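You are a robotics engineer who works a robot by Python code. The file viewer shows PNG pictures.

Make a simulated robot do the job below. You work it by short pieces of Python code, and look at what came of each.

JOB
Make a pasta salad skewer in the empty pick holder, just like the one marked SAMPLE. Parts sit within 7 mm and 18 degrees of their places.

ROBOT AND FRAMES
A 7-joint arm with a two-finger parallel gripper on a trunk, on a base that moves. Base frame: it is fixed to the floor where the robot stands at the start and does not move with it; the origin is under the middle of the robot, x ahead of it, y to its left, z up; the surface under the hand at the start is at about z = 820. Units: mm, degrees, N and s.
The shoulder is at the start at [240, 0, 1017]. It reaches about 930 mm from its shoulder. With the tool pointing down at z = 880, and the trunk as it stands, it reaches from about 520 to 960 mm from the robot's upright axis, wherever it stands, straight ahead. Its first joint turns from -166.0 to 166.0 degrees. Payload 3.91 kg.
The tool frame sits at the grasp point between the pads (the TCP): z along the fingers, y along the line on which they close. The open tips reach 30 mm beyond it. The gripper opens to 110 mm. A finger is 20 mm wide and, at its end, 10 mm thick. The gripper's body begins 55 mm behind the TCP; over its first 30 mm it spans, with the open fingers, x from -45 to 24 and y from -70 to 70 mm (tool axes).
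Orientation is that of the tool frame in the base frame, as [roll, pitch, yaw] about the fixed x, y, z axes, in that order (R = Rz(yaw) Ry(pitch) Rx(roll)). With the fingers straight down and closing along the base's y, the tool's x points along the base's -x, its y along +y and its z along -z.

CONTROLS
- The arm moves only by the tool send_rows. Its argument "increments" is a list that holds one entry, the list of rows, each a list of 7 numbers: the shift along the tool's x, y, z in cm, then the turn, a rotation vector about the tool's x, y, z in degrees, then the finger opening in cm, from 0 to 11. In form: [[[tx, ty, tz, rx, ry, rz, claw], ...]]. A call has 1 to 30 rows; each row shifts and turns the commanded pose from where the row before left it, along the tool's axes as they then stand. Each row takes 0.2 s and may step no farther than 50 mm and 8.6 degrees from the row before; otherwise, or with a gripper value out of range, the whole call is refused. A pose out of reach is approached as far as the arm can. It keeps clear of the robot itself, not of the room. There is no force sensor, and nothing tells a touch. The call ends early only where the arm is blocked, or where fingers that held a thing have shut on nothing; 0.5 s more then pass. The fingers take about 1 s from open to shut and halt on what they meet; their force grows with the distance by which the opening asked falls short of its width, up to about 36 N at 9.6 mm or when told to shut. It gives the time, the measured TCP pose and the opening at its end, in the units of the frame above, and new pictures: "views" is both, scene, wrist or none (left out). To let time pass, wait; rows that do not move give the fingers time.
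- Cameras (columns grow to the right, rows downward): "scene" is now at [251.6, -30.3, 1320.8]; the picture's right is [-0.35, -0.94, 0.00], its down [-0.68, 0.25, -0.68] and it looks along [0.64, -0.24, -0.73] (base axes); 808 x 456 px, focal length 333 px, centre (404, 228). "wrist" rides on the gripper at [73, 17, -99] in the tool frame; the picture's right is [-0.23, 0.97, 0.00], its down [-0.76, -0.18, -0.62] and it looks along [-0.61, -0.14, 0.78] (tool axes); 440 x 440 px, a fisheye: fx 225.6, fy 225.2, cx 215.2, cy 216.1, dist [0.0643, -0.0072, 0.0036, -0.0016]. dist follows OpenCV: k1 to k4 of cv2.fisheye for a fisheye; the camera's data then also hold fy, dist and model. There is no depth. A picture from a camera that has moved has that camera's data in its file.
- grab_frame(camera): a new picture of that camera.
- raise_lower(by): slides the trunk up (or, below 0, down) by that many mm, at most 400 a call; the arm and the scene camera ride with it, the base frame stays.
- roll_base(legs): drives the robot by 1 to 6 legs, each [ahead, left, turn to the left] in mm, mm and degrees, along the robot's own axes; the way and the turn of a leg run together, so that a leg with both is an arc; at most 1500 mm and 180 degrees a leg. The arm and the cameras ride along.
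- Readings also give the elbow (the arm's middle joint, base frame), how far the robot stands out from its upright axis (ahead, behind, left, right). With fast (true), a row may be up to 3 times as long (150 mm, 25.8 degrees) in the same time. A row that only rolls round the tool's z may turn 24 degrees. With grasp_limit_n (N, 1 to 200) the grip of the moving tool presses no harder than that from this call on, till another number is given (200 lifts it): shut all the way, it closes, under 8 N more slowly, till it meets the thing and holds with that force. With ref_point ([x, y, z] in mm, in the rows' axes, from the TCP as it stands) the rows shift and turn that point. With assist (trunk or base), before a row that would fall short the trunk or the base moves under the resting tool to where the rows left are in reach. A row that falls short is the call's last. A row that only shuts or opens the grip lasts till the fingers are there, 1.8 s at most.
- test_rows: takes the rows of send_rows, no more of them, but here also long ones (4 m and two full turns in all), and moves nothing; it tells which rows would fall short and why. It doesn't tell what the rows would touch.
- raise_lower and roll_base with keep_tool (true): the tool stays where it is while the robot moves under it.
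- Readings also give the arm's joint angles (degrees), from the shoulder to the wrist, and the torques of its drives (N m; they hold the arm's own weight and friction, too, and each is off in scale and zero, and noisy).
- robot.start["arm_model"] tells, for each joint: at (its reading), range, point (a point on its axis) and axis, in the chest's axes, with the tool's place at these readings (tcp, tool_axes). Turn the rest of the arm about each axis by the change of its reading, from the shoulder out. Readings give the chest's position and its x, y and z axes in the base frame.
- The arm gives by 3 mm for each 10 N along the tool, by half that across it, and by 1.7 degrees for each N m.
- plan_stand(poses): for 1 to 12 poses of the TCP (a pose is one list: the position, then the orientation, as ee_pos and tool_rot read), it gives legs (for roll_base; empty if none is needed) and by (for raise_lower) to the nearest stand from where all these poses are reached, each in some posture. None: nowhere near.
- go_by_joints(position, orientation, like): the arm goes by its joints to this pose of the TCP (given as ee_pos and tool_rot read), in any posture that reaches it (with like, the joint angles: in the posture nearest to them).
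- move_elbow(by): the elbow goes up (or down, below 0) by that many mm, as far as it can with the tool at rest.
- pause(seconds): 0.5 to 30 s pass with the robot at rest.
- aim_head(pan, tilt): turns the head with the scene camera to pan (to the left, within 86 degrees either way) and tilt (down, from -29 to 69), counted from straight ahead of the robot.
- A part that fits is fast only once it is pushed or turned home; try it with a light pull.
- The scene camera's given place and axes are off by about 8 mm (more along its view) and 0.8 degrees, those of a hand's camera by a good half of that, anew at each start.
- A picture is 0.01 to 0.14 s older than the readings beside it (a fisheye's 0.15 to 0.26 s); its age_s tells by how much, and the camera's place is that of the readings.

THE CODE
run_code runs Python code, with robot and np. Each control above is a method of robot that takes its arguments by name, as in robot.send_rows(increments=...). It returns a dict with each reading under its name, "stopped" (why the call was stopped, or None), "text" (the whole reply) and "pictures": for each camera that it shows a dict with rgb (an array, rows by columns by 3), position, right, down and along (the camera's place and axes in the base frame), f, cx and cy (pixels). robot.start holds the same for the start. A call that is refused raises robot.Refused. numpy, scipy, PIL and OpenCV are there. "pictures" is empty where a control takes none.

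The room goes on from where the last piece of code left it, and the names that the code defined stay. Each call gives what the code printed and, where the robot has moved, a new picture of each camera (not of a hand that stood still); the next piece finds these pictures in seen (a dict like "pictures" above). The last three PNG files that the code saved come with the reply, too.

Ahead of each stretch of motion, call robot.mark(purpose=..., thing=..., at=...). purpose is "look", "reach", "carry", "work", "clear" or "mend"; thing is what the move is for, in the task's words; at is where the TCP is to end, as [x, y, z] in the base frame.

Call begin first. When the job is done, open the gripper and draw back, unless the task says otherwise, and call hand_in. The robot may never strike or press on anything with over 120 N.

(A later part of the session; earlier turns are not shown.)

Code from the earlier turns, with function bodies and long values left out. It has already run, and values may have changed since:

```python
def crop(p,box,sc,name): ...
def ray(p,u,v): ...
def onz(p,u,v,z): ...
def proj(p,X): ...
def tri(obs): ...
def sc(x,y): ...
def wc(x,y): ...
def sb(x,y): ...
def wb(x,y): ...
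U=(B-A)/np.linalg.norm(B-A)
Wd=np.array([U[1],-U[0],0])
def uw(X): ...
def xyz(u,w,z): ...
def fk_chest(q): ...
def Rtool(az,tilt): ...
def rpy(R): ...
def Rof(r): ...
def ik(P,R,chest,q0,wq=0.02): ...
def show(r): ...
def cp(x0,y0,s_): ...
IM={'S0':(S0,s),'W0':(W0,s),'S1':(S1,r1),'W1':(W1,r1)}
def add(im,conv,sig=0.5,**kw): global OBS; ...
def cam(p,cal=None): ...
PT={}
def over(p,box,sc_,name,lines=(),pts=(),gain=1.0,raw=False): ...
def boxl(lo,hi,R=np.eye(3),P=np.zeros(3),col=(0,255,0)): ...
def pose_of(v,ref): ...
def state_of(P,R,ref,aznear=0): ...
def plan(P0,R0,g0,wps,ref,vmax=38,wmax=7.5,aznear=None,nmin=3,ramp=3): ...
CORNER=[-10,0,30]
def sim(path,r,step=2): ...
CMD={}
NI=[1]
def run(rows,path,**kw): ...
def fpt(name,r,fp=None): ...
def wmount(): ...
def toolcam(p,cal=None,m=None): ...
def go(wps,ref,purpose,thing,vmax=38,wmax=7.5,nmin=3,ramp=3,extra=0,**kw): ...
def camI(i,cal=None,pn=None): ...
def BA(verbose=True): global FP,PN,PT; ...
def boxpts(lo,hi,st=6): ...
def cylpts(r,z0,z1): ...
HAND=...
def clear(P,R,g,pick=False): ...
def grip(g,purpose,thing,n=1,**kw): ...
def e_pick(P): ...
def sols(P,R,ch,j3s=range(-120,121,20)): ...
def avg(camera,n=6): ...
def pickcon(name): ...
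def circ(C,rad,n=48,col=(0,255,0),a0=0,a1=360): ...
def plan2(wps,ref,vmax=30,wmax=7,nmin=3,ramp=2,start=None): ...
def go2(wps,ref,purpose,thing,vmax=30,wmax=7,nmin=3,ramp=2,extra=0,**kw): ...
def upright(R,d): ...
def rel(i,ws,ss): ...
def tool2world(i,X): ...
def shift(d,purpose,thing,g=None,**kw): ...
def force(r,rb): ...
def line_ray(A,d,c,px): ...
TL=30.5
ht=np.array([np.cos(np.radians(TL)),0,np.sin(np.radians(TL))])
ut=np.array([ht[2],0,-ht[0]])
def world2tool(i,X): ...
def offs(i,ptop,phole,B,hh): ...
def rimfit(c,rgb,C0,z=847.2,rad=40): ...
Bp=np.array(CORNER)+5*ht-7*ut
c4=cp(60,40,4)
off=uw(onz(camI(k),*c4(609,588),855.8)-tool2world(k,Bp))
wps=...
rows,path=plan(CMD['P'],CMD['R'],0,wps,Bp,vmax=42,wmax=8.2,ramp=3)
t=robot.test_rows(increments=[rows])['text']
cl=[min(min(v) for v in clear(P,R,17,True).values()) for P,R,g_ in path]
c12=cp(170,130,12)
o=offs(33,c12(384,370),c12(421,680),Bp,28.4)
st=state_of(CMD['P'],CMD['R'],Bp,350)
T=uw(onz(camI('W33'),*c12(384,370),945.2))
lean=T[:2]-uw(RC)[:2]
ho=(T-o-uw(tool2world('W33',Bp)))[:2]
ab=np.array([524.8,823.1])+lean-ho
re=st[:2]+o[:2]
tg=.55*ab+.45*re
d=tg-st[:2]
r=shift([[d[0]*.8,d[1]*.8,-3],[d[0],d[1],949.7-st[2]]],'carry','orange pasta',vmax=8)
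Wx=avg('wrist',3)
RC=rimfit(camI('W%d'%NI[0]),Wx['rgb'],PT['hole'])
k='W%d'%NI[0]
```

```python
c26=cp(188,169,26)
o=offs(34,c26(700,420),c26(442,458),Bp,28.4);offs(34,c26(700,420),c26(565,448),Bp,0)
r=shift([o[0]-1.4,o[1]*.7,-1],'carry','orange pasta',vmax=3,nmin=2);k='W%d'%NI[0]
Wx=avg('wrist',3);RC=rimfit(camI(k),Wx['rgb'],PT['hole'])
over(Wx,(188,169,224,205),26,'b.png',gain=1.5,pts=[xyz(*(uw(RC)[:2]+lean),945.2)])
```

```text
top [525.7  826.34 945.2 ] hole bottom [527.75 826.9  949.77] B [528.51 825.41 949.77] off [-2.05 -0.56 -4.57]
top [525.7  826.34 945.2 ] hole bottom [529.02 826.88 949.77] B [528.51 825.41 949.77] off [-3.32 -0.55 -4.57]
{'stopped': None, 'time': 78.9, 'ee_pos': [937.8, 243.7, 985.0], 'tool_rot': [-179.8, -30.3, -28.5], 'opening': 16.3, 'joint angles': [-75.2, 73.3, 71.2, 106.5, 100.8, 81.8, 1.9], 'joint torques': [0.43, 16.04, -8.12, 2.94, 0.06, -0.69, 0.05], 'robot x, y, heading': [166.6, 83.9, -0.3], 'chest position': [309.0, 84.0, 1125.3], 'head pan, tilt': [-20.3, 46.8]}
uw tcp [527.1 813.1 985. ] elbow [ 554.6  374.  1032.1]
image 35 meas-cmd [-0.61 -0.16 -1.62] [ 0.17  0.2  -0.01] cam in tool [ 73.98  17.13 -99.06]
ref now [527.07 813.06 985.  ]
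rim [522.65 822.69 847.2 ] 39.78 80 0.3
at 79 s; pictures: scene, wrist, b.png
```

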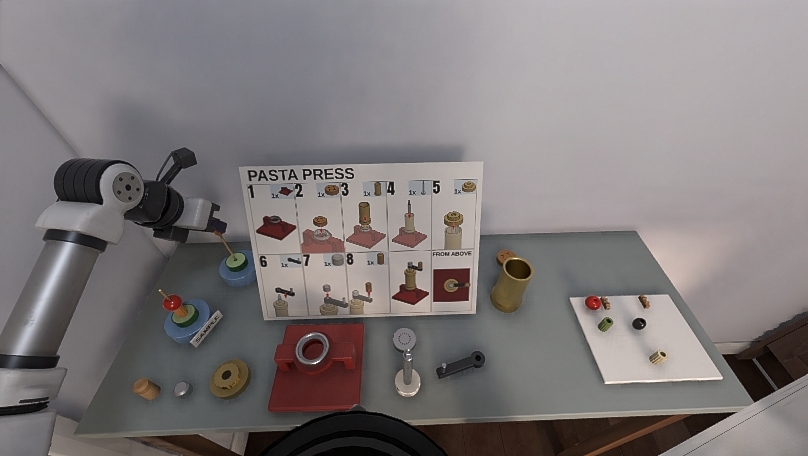

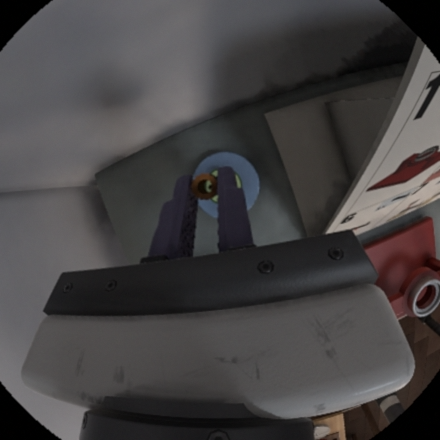

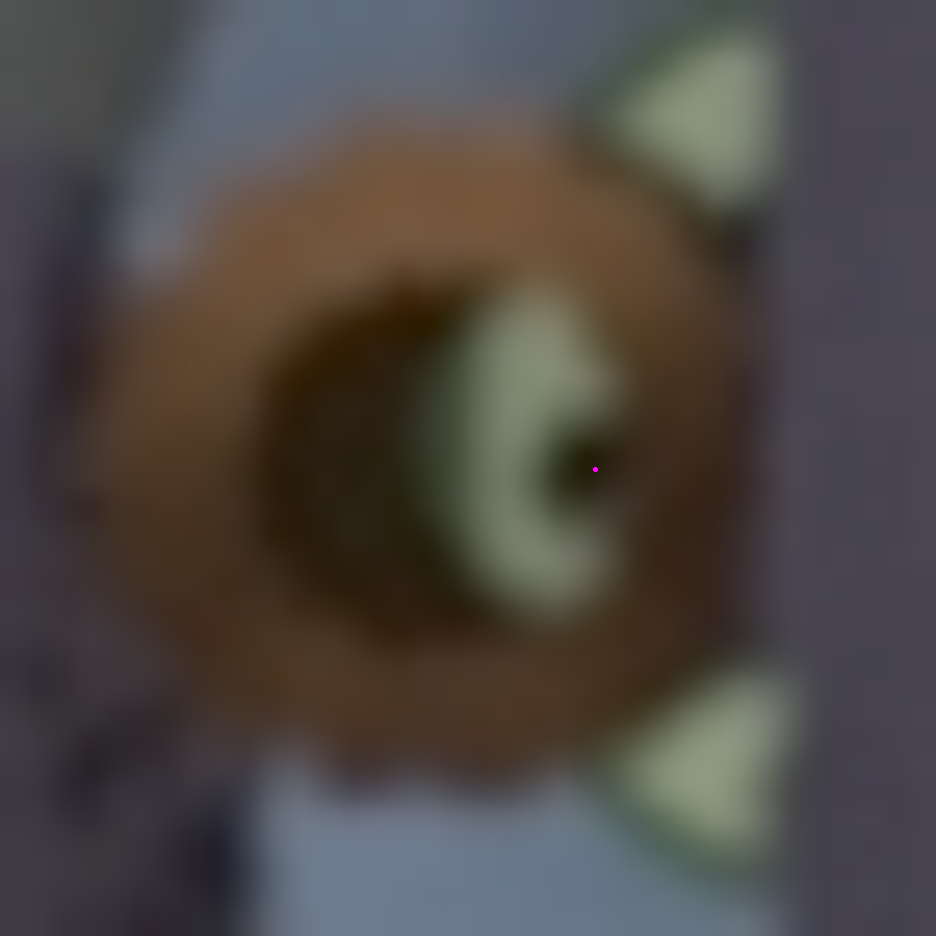

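```python
rb=r
r=shift([[0,-0.3,-14],[-1.6,-2.0,-85.5]],'work','orange pasta',vmax=9,ramp=6);k='W%d'%NI[0]
print('force',force(r,rb),force(r,IM['W29'][1]))
Wx=avg('wrist',2);rimfit(camI(k),Wx['rgb'],PT['hole']);print(uw(tool2world(k,Bp)))
over(Wx,(130,120,290,260),7,'a.png',gain=1.5)
over(avg('scene',2),(195,210,270,295),12,'b.png',gain=1.4,pts=circ(PT['hole'],40))
```

```text
{'stopped': None, 'time': 81.9, 'ee_pos': [936.5, 243.4, 901.1], 'tool_rot': [-179.8, -30.4, -28.5], 'opening': 16.3, 'joint angles': [-78.2, 66.6, 79.2, 106.8, 107.8, 76.0, 4.7], 'joint torques': [0.0, 14.53, -7.08, 3.6, 0.04, -0.39, 0.15], 'robot x, y, heading': [166.7, 83.9, -0.3], 'chest position': [309.1, 83.9, 1125.3], 'head pan, tilt': [-20.3, 46.8]}
uw tcp [526.4 811.9 901.1] elbow [544.8 357.4 986.8]
image 36 meas-cmd [ 0.29  0.71 -0.02] [ 0.07  0.19 -0.01] cam in tool [ 73.49  17.19 -98.86]
ref now [526.37 811.92 901.1 ]
force [1.6 2.4 1.6] [0.4 1.9 0.4]
rim [523.76 823.24 847.2 ] 39.82 79 0.17
[524.4 823.  863.6]
at 82 s; pictures: scene, wrist, a.png, b.png
```

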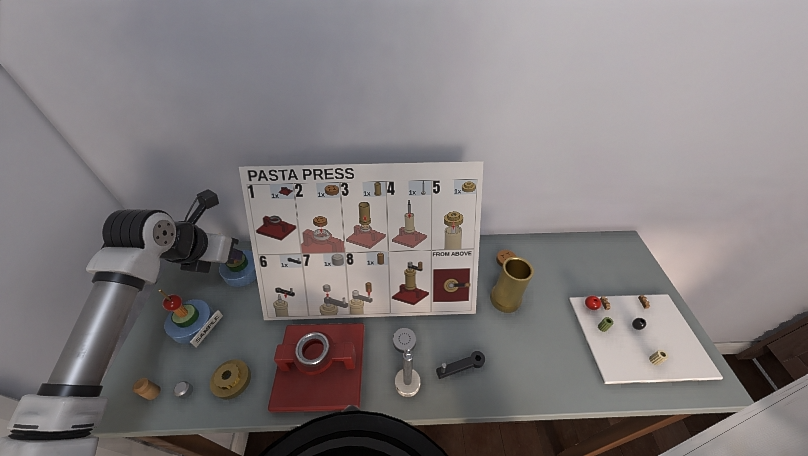

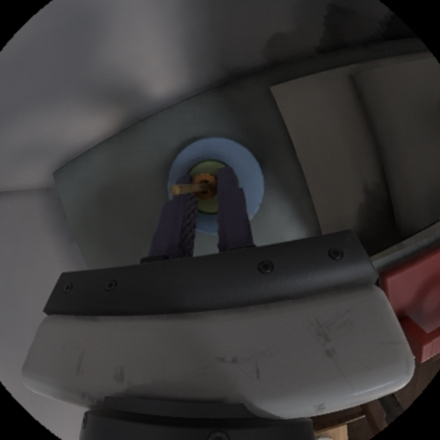

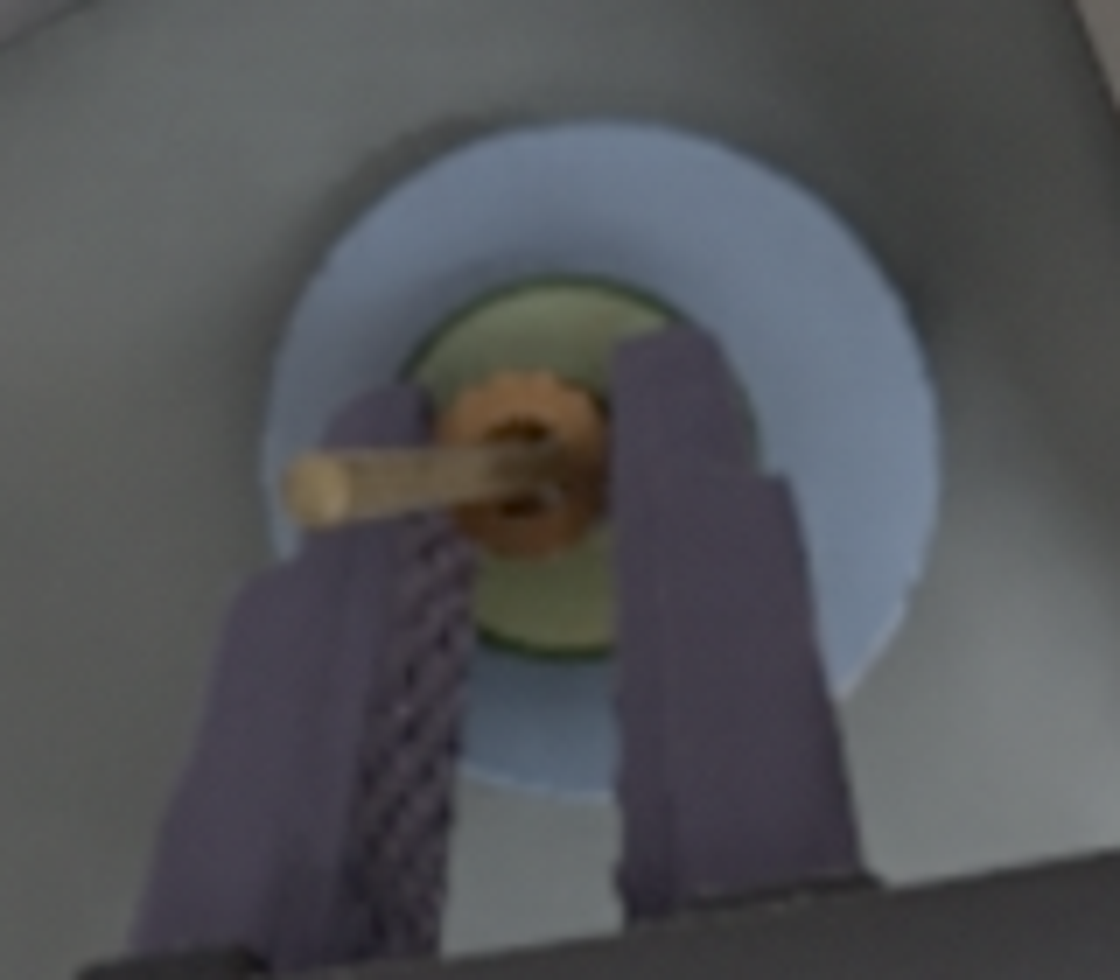

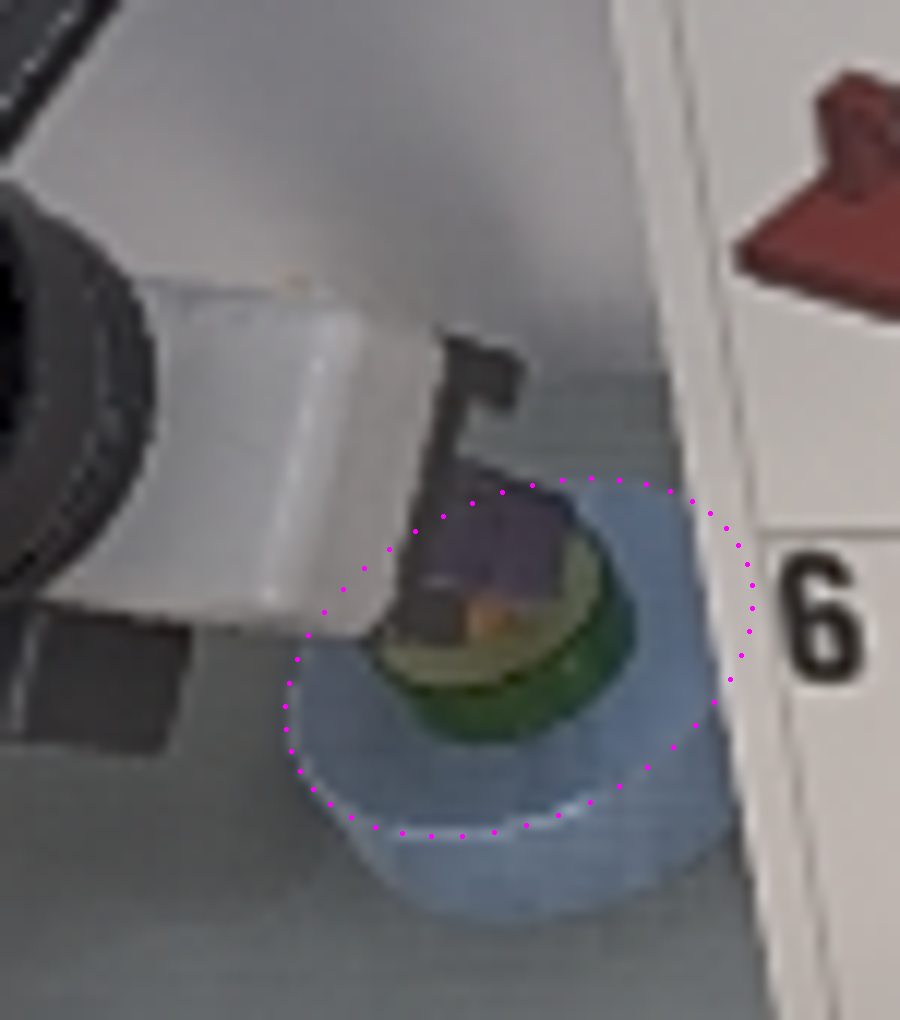

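```python
Bt=np.array(CORNER)+4.5*ht-3.5*ut
st=state_of(CMD['P'],CMD['R'],Bt,350);print(st)
wps=[[st[0]+1,st[1]-8,915,350,TL,30],[518,790,987,349,TL,32],[440,755,1030,345,28,34],[190,735,1060,326,22,36],[-90,708,1020,295,27,37],[-208,701,900,272,TL,37]]
rows,path=plan(CMD['P'],CMD['R'],30,wps,Bt,vmax=44,wmax=8.2,ramp=3)
t=robot.test_rows(increments=[rows])['text'];cl=[min(min(v) for v in clear(P,R,g_,True).values()) for P,R,g_ in path];print(len(rows),t,cl)
sim(path,r,3)
print('tube top',uw(tri([(camI('S0'),443.5,177.5),(camI('S1'),517,267),(camI('W0'),163,249),(camI('W1'),84,188)])[0]))
if t.startswith('every') and min(cl)>=12:
    r=grip(30,'clear','orange pasta')
    robot.mark(purpose='reach',thing='cherry tomato',at=[round(float(a),1) for a in path[-1][0]])
    r=run(rows,path);k='W%d'%NI[0]
    over(IM[k][0],(120,80,340,280),5,'a.png',pts=[PT[k] for k in('cream','green','tomh','olh','tFR','tBR','tBL','tFL')])
    over(avg('scene',3),(150,220,270,350),8,'b.png',gain=1.4)
```

```text
[524.2 822.2 866.7 350.   30.5]
24 every row is in reach [14, 14, 23, 35, 39, 51, 55, 61, 65, 68, 70, 72, 74, 75, 76, 76, 80, 94, 116, 122, 128, 132, 134, 132]
0 [-78.   67.4  78.2 107.3 106.7  76.7   4.3] 0.0 el [545.5 358.6 993.4] wr [ 544.7  707.5 1088.7] tcp [526.6 810.  912.1]
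3 [-79.   75.4  68.1 111.6  95.9  84.8   1. ] 0.0 el [ 561.7  348.8 1047.4] wr [ 540.   677.1 1197.8] tcp [ 520.2  779.2 1021.2]
6 [-77.1  81.1  63.1 125.2  87.3  90.5 -11.5] 0.0 el [ 568.2  358.7 1085.5] wr [ 441.3  652.7 1253.9] tcp [ 414.4  742.2 1071.4]
9 [-64.9  88.2  61.  132.1  81.   91.2 -24.1] 0.0 el [ 562.9  434.6 1131.3] wr [ 323.8  662.4 1278.9] tcp [ 288.2  735.3 1090.6]
12 [-48.1  94.6  61.8 134.6  78.9  88.  -34.1] 0.0 el [ 524.1  532.8 1170.7] wr [ 207.6  665.6 1284.9] tcp [ 161.2  727.3 1095. ]
15 [-29.6  97.9  66.8 133.5  83.2  82.1 -39.1] 0.0 el [ 450.7  623.1 1188.3] wr [ 100.1  660.4 1269.4] tcp [  36.2  714.5 1082.3]
18 [-11.3  96.8  74.7 126.9  90.3  75.4 -34.5] 0.0 el [ 355.7  688.2 1177.3] wr [  -0.5  665.4 1236.3] tcp [ -85.5  704.  1053.7]
21 [  0.7  88.9  85.8 117.8  98.4  65.9 -19.1] 0.0 el [ 284.7  715.4 1120.7] wr [ -75.   687.5 1147.7] tcp [-175.7  700.5  969.6]
23 [  3.3  85.5  89.3 114.   99.9  62.6 -12.2] 0.0 el [ 268.   717.5 1097.8] wr [ -92.9  697.  1111.1] tcp [-196.9  700.6  934.4]
tube top [-42.8 730.9 927.2]
{'stopped': None, 'time': 82.7, 'ee_pos': [935.4, 243.4, 899.3], 'tool_rot': [-179.8, -30.4, -28.5], 'opening': 30.1, 'joint angles': [-78.3, 66.5, 79.3, 106.9, 107.9, 75.9, 4.7], 'joint torques': [0.84, 16.07, -8.13, 3.62, -0.02, -0.62, 0.06], 'robot x, y, heading': [166.6, 83.9, -0.3], 'chest position': [309.0, 83.9, 1125.2], 'head pan, tilt': [-20.3, 46.8]}
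uw tcp [526.  810.9 899.3] elbow [541.7 358.4 988.5]
image 37 meas-cmd [-0.06 -0.34 -1.82] [ 0.07  0.19 -0.01] cam in tool [ 75.33  16.6  -98.59]
{'stopped': None, 'time': 88.1, 'ee_pos': [602.7, -409.8, 934.6], 'tool_rot': [-179.6, -30.6, -106.2], 'opening': 36.2, 'joint angles': [3.2, 85.7, 88.7, 113.9, 100.0, 63.0, -12.5], 'joint torques': [0.33, 15.53, -8.71, 1.63, 0.12, -0.61, 0.03], 'robot x, y, heading': [166.7, 83.9, -0.3], 'chest position': [309.5, 85.3, 1122.1], 'head pan, tilt': [-20.3, 46.8]}
uw tcp [-198.8  701.2  934.6] elbow [ 268.3  715.7 1098.4]
image 38 meas-cmd [-1.88  0.58  0.18] [-0.35 -0.09  0.39] cam in tool [ 73.29  15.28 -98.97]
at 88 s; pictures: scene, wrist, a.png, b.png
```

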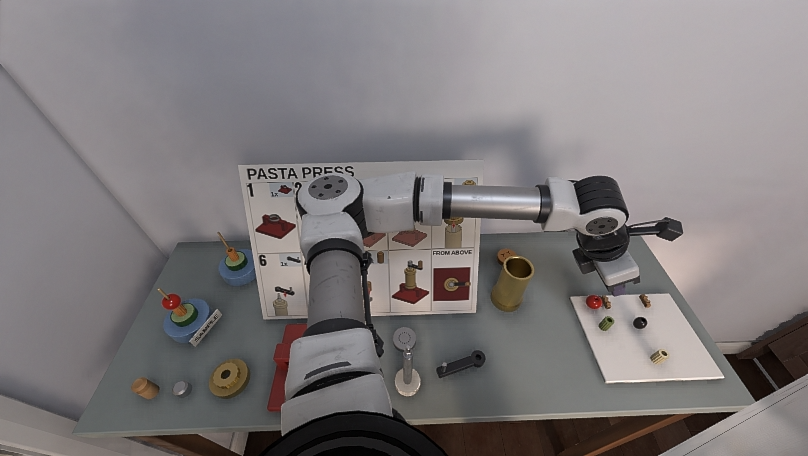

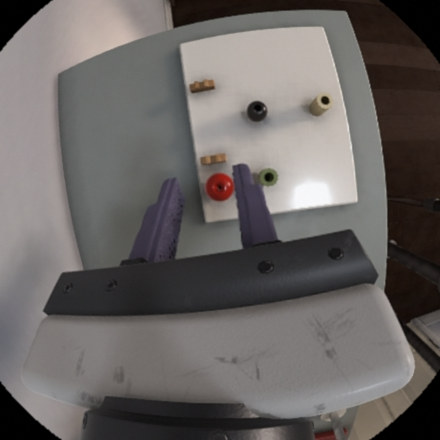

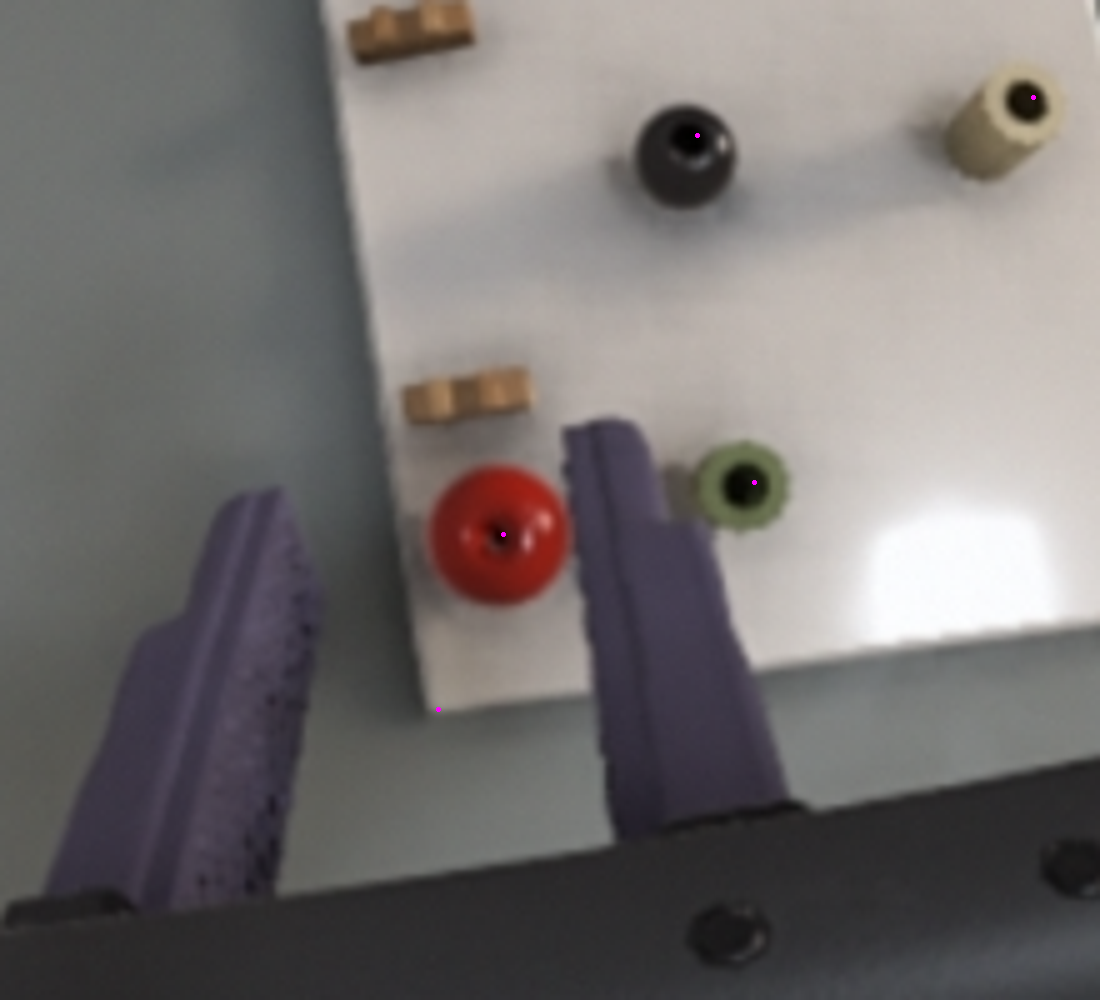

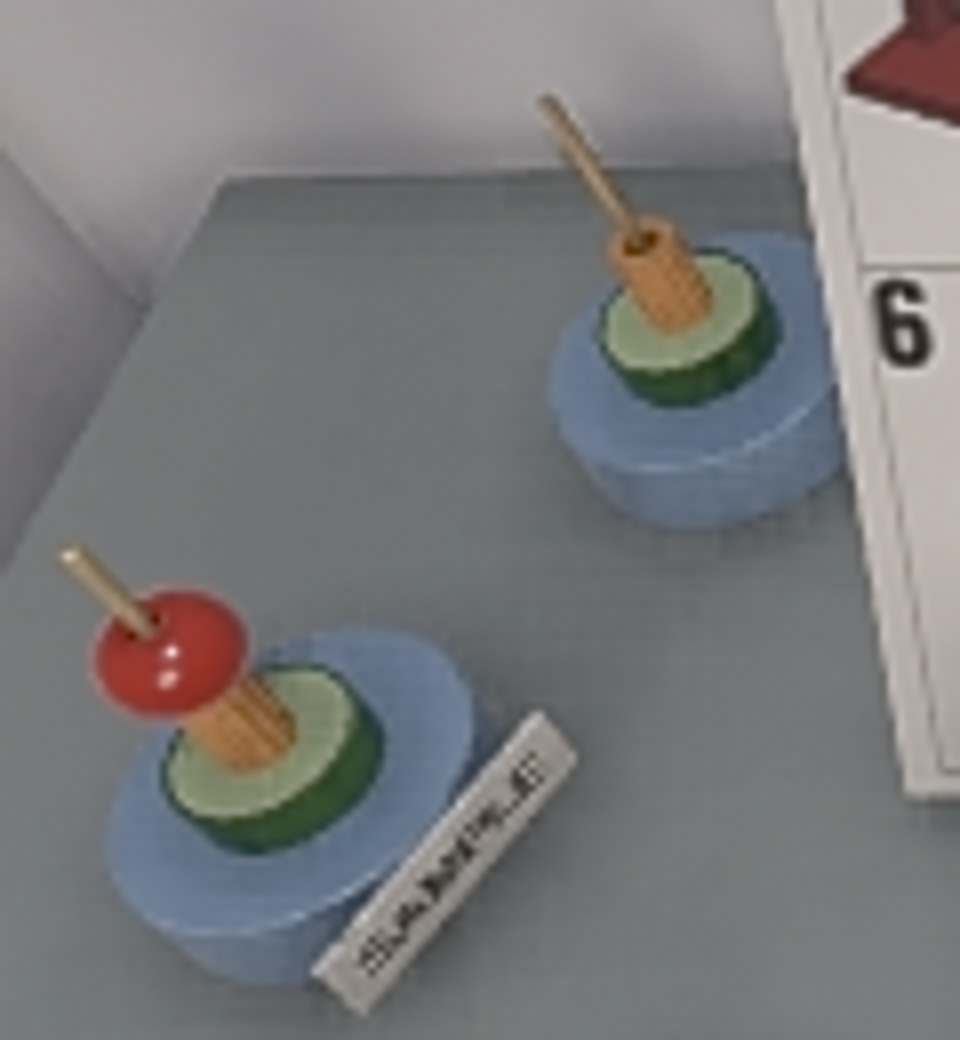

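```python
k='W%d'%NI[0];c5=cp(120,80,5)
off=uw(onz(camI(k),*c5(499,535),839.8)-tool2world(k,Bt));print(off,uw(tool2world(k,Bt)))
r=go([[-208+off[0]*.6,701+off[1]*.6,828,272,TL,37]],Bt,'reach','cherry tomato',vmax=16,ramp=3);k='W%d'%NI[0]
over(IM[k][0],(150,130,270,250),9,'a.png',pts=[tool2world(k,Bt+24*ut),tool2world(k,Bt+12*ut)]);print(uw(tool2world(k,Bt)))
```

```text
[  0.4  -0.5 -60.8] [-209.2  703.   900.6]
{'stopped': None, 'time': 90.0, 'ee_pos': [602.0, -407.8, 862.5], 'tool_rot': [-179.7, -30.6, -106.2], 'opening': 36.2, 'joint angles': [2.8, 80.2, 96.3, 112.6, 107.8, 58.0, -12.1], 'joint torques': [1.09, 14.61, -8.38, 2.16, 0.19, -0.74, 0.09], 'robot x, y, heading': [166.6, 83.9, -0.3], 'chest position': [309.4, 85.3, 1122.2], 'head pan, tilt': [-20.3, 46.8]}
uw tcp [-197.1  699.9  862.5] elbow [ 270.2  712.4 1054.9]
image 39 meas-cmd [-0.43 -0.43  0.08] [-0.26 -0.09  0.34] cam in tool [ 72.6   16.88 -98.2 ]
ref now [-208.25  700.51  828.1   272.34   30.6 ]
[-207.7  700.4  827.5]
at 90 s; pictures: scene, wrist, a.png
```

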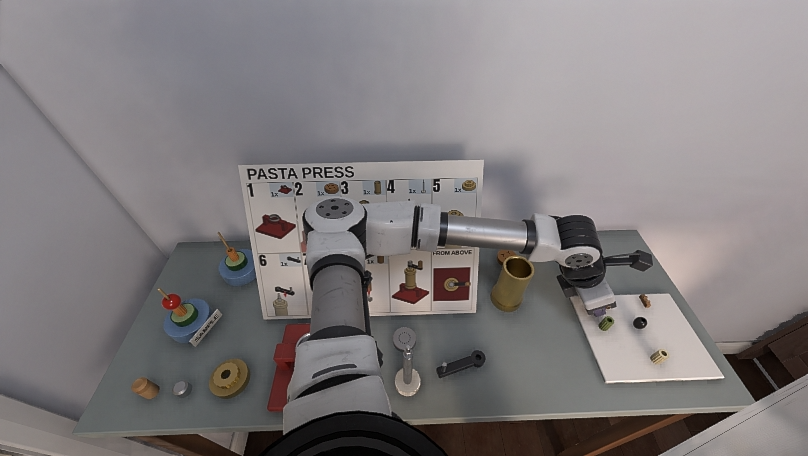

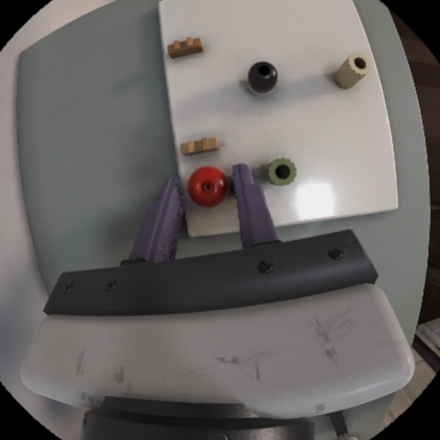

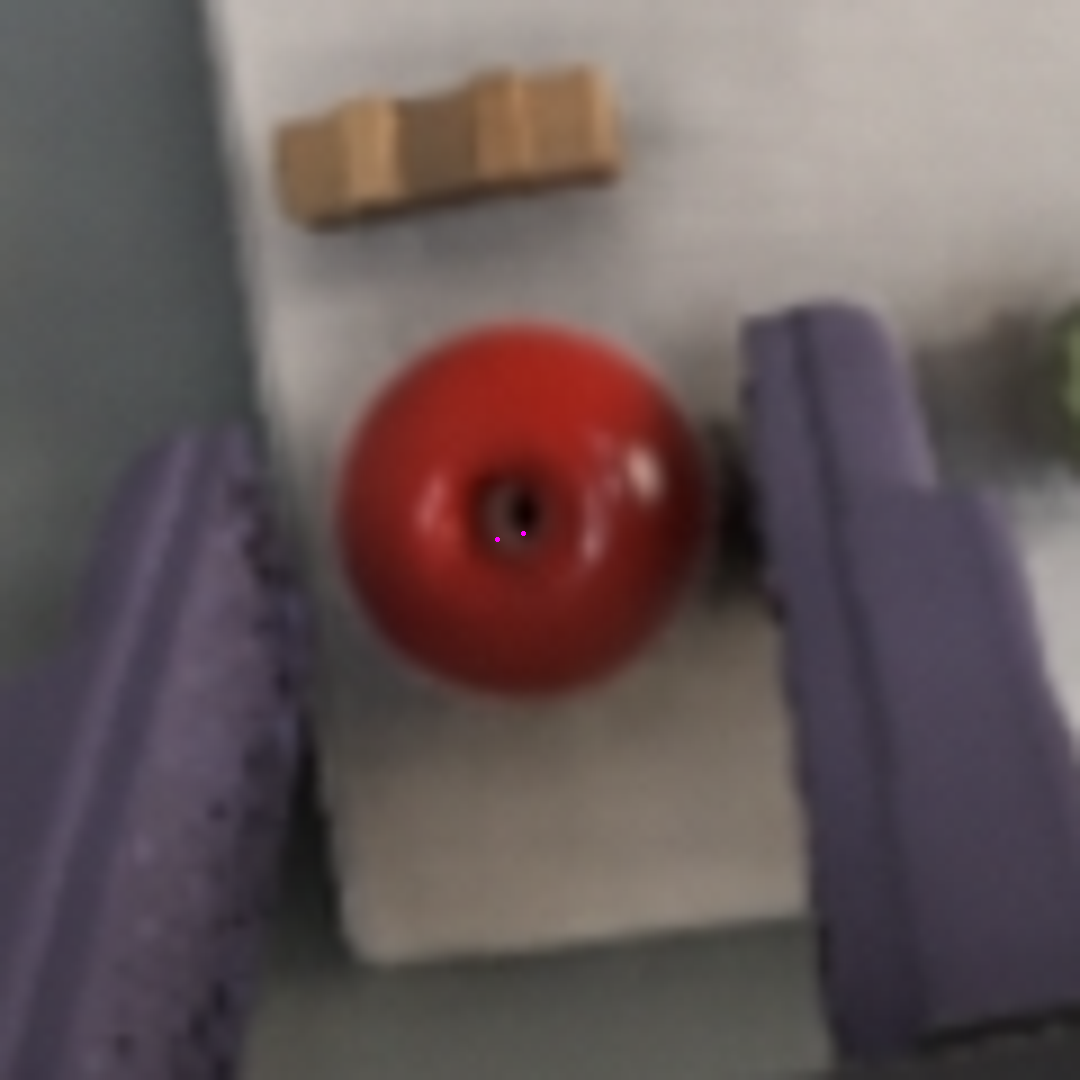

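```python
r=grip(0,'reach','cherry tomato',grasp_limit_n=10);k='W%d'%NI[0]
over(IM[k][0],(150,130,270,250),9,'a.png',pts=[tool2world(k,Bt+24*ut),tool2world(k,Bt+12*ut)])
wps=[[-206,701,890,272,TL,0],[-110,708,1015,292,27,0],[190,732,1060,326,22,0],[455,760,1020,346,28,0],[529,802,957,350,TL,0]]
rows,path=plan(CMD['P'],CMD['R'],0,wps,Bt,vmax=42,wmax=8.2,ramp=3)
t=robot.test_rows(increments=[rows])['text'];cl=[min(min(v) for v in clear(P,R,27,True).values()) for P,R,g_ in path];print(len(rows),t,cl)
def tubeclear(P,R):
    X=P+np.vstack(list(HAND.values())+[boxpts((-14,-28,-55),(14,28,38))])@R.T
    return int(np.hypot(np.maximum(0,np.hypot(X@U+43,X@Wd-731)-27),np.maximum(0,X[:,2]-929)).min())
print([tubeclear(P,R) for P,R,g_ in path])
```

```text
{'stopped': None, 'time': 91.1, 'ee_pos': [604.3, -407.5, 862.7], 'tool_rot': [-179.8, -30.7, -106.6], 'opening': 27.7, 'joint angles': [2.8, 80.3, 96.2, 112.4, 107.3, 57.9, -11.4], 'joint torques': [0.79, 15.22, -8.72, 2.44, 0.06, -0.62, 0.06], 'robot x, y, heading': [166.6, 83.9, -0.3], 'chest position': [309.4, 85.3, 1122.2], 'head pan, tilt': [-20.3, 46.8]}
uw tcp [-196.1  702.   862.7] elbow [ 270.5  715.1 1057.9]
image 40 meas-cmd [0.58 1.66 0.28] [-0.18 -0.19 -0.11] cam in tool [ 73.31  17.17 -97.37]
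24 every row is in reach [108, 119, 132, 133, 129, 124, 116, 97, 83, 80, 81, 80, 79, 77, 74, 71, 67, 62, 55, 47, 38, 28, 39, 32]
[38, 49, 65, 83, 90, 84, 87, 98, 107, 121, 140, 164, 192, 224, 257, 292, 328, 365, 402, 439, 473, 494, 505, 509]
at 91 s; pictures: scene, wrist, a.png
```

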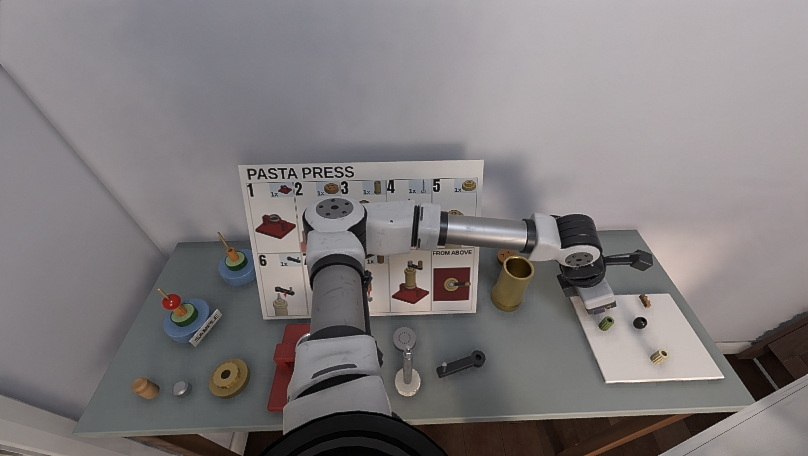

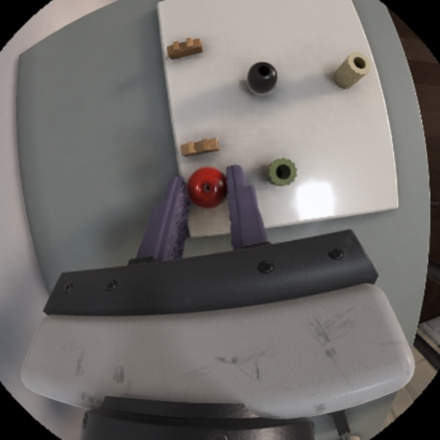

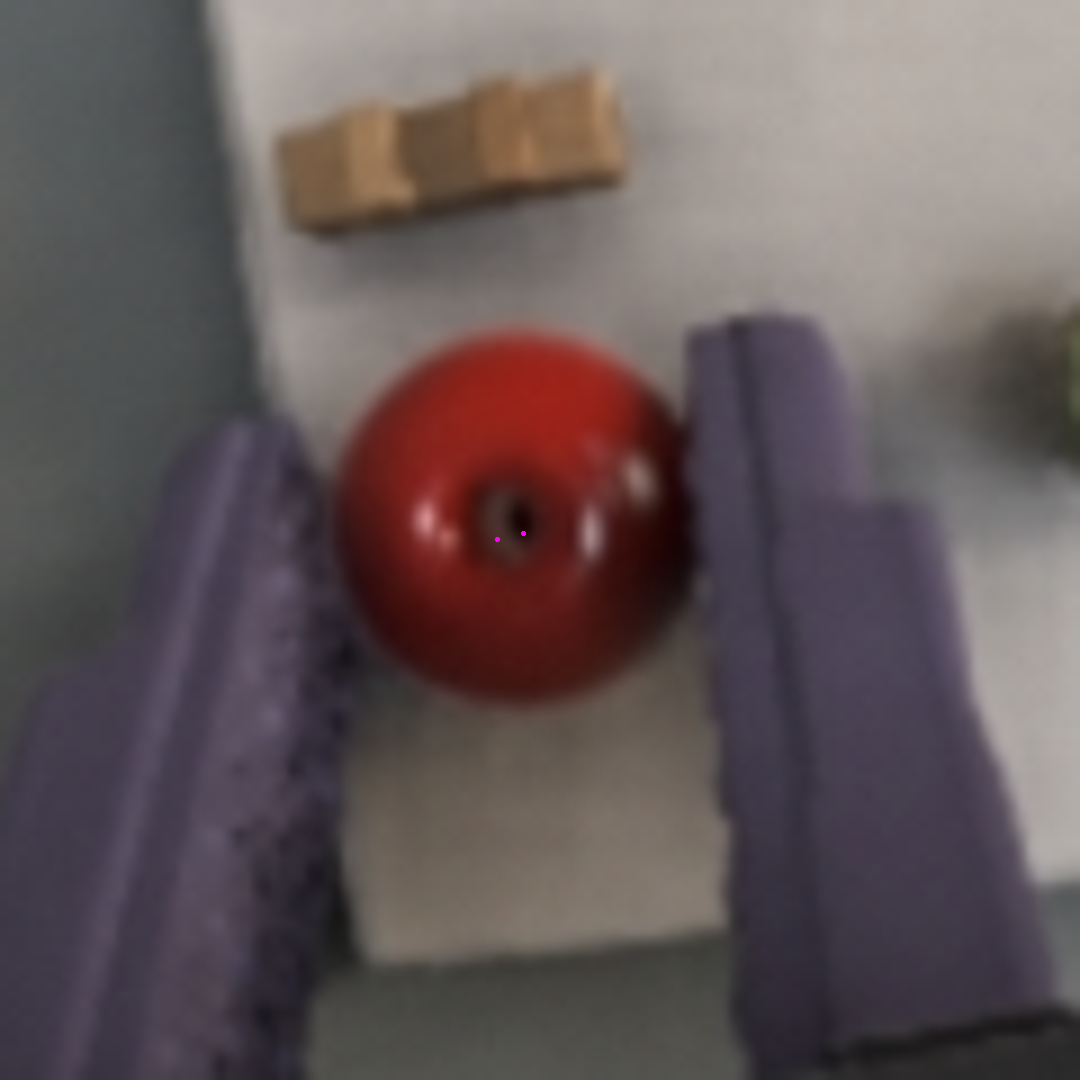

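```python
robot.mark(purpose='carry',thing='cherry tomato',at=[round(float(a),1) for a in path[-1][0]])
r=run(rows,path);k='W%d'%NI[0]
Wx=avg('wrist',4);W41=Wx;RC=rimfit(camI(k),Wx['rgb'],PT['hole'])
over(Wx,(170,130,260,220),12,'a.png',gain=1.4)
over(Wx,(184,163,232,211),20,'b.png',gain=1.6)
over(avg('scene',3),(175,190,270,295),10,'c.png',gain=1.4)
```

```text
{'stopped': None, 'time': 96.3, 'ee_pos': [921.5, 256.0, 991.4], 'tool_rot': [-179.9, -30.5, -28.6], 'opening': 27.7, 'joint angles': [-78.4, 73.3, 70.7, 108.8, 99.3, 82.7, 2.7], 'joint torques': [0.26, 16.0, -8.09, 2.8, 0.05, -0.73, 0.02], 'robot x, y, heading': [166.6, 83.9, -0.3], 'chest position': [308.9, 84.6, 1125.2], 'head pan, tilt': [-20.3, 46.8]}
uw tcp [533.6 793.7 991.4] elbow [ 560.7  351.6 1033.8]
image 41 meas-cmd [ 2.67  2.65 -0.02] [-0.02  0.08 -0.16] cam in tool [ 73.    18.61 -98.39]
rim [524.27 823.86 847.2 ] 39.85 71 0.15
at 96 s; pictures: scene, wrist, a.png, b.png, c.png
```

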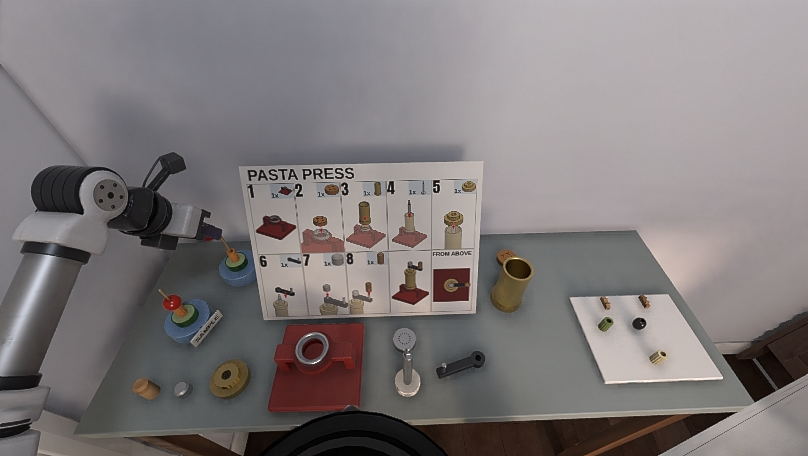

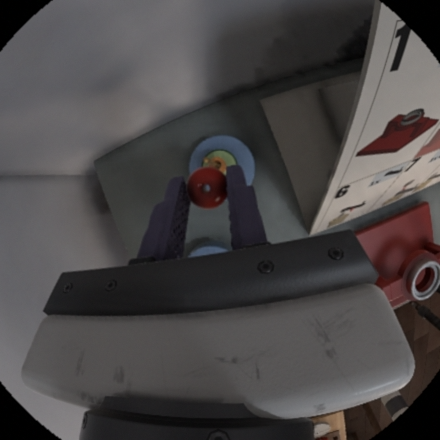

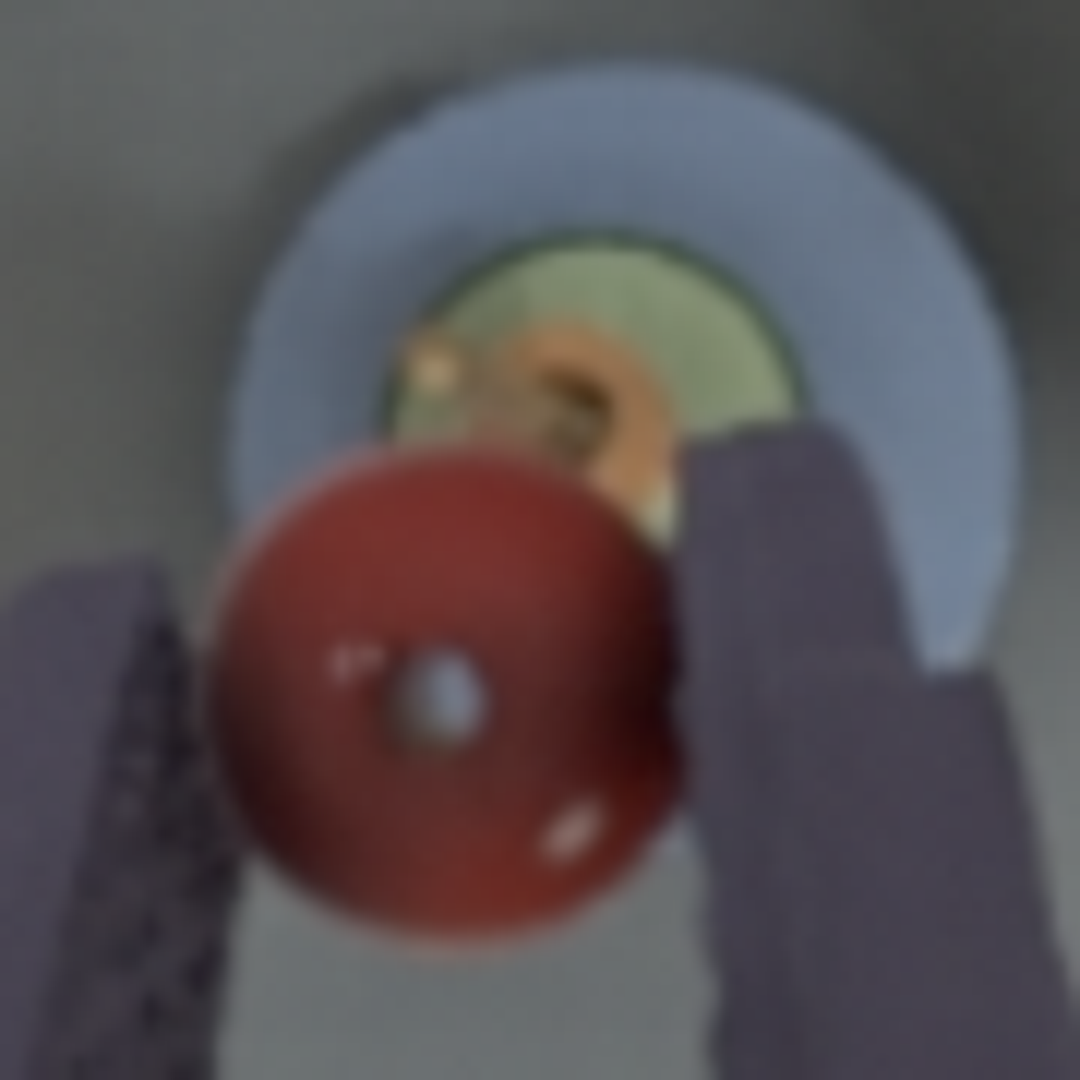

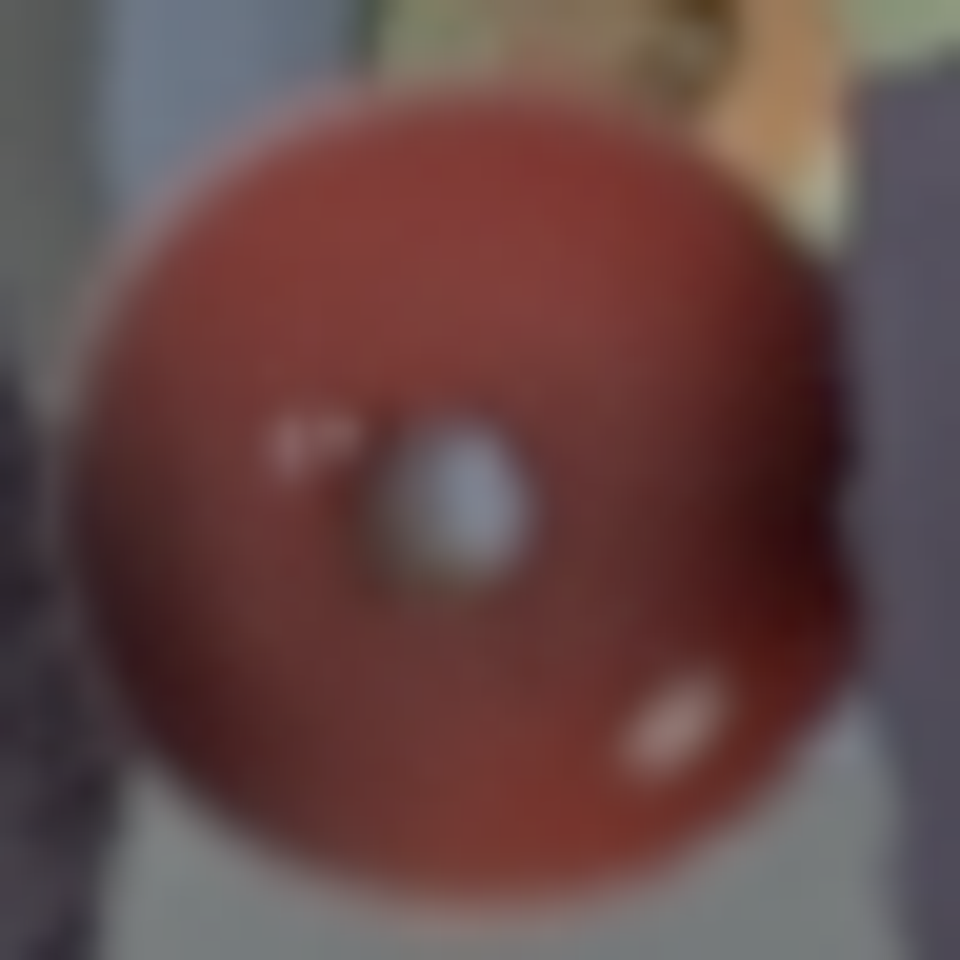

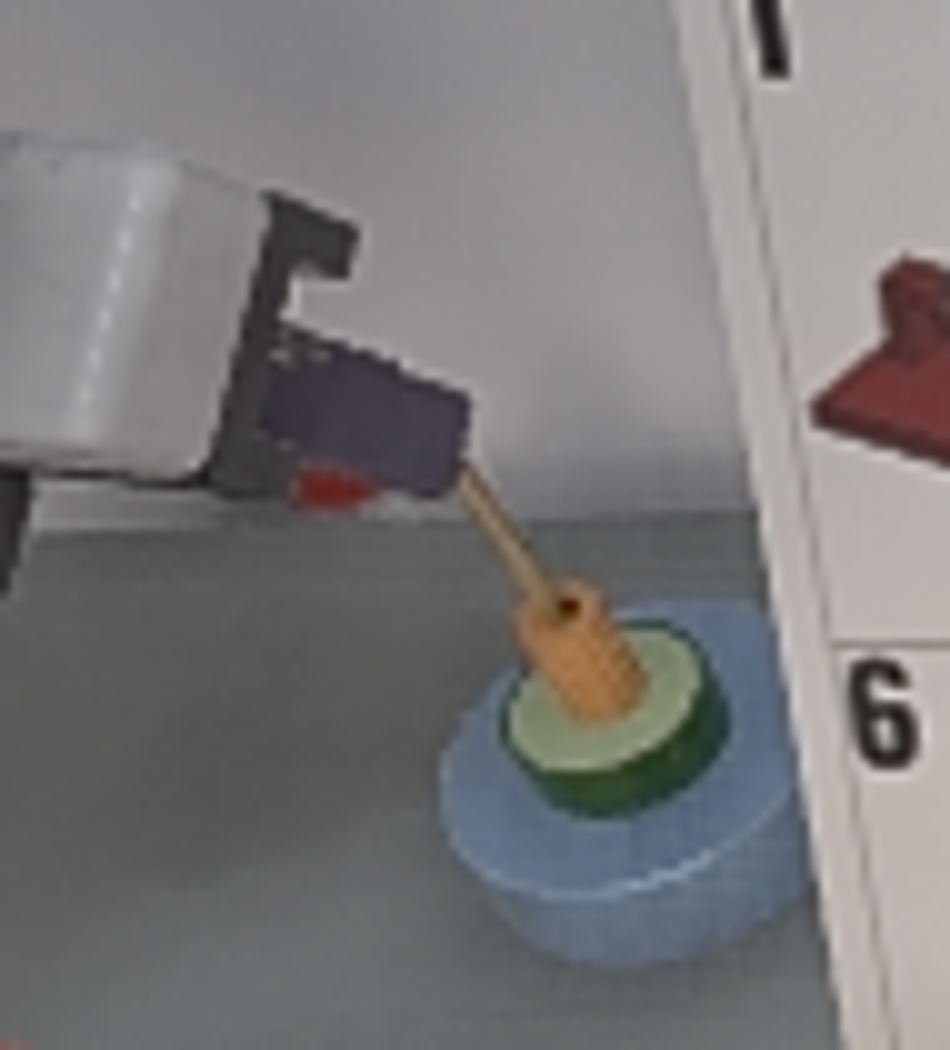

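```python
c20=cp(184,163,20)
o=offs(41,c12(432,366),c20(472,505),Bt,12.5)
T=uw(onz(camI('W41'),*c12(432,366),945.2));lean=T[:2]-uw(RC)[:2];print('lean',lean)
d=o+[-1.0,0,0]
r=shift([[d[0]*.8,d[1]*.8,-3],[d[0],d[1],d[2]+4]],'carry','cherry tomato',vmax=8);k='W%d'%NI[0]
Wx=avg('wrist',4);RC=rimfit(camI(k),Wx['rgb'],PT['hole']);Tp=xyz(*(uw(RC)[:2]+lean),945.2)
o=offs(NI[0],proj(camI(k),Tp),c20(472,505),Bt,12.5)
over(Wx,(184,163,232,211),20,'b.png',gain=1.6,pts=[Tp])
```

```text
top [527.   825.51 945.2 ] hole bottom [530.07 804.52 956.81] B [530.1  803.78 956.81] off [ -3.08  20.99 -11.61]
lean [2.7 1.6]
{'stopped': None, 'time': 97.6, 'ee_pos': [935.3, 243.3, 983.1], 'tool_rot': [-179.8, -30.5, -28.6], 'opening': 27.7, 'joint angles': [-75.7, 73.3, 71.6, 106.9, 100.7, 81.5, 1.9], 'joint torques': [1.24, 16.29, -7.83, 2.85, 0.02, -0.76, 0.06], 'robot x, y, heading': [166.6, 83.9, -0.3], 'chest position': [308.9, 84.6, 1125.2], 'head pan, tilt': [-20.3, 46.8]}
uw tcp [525.9 810.8 983.1] elbow [ 556.8  371.  1031.6]
image 42 meas-cmd [-0.95 -1.24 -0.72] [-0.03  0.17 -0.11] cam in tool [ 74.08  15.34 -96.85]
ref now [525.9  810.81 983.1 ]
rim [524.16 823.88 847.2 ] 39.63 64 0.35
top [526.89 825.53 945.2 ] hole bottom [525.12 823.64 947.72] B [525.13 822.86 947.72] off [ 1.77  1.89 -2.52]
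at 98 s; pictures: scene, wrist, b.png
```

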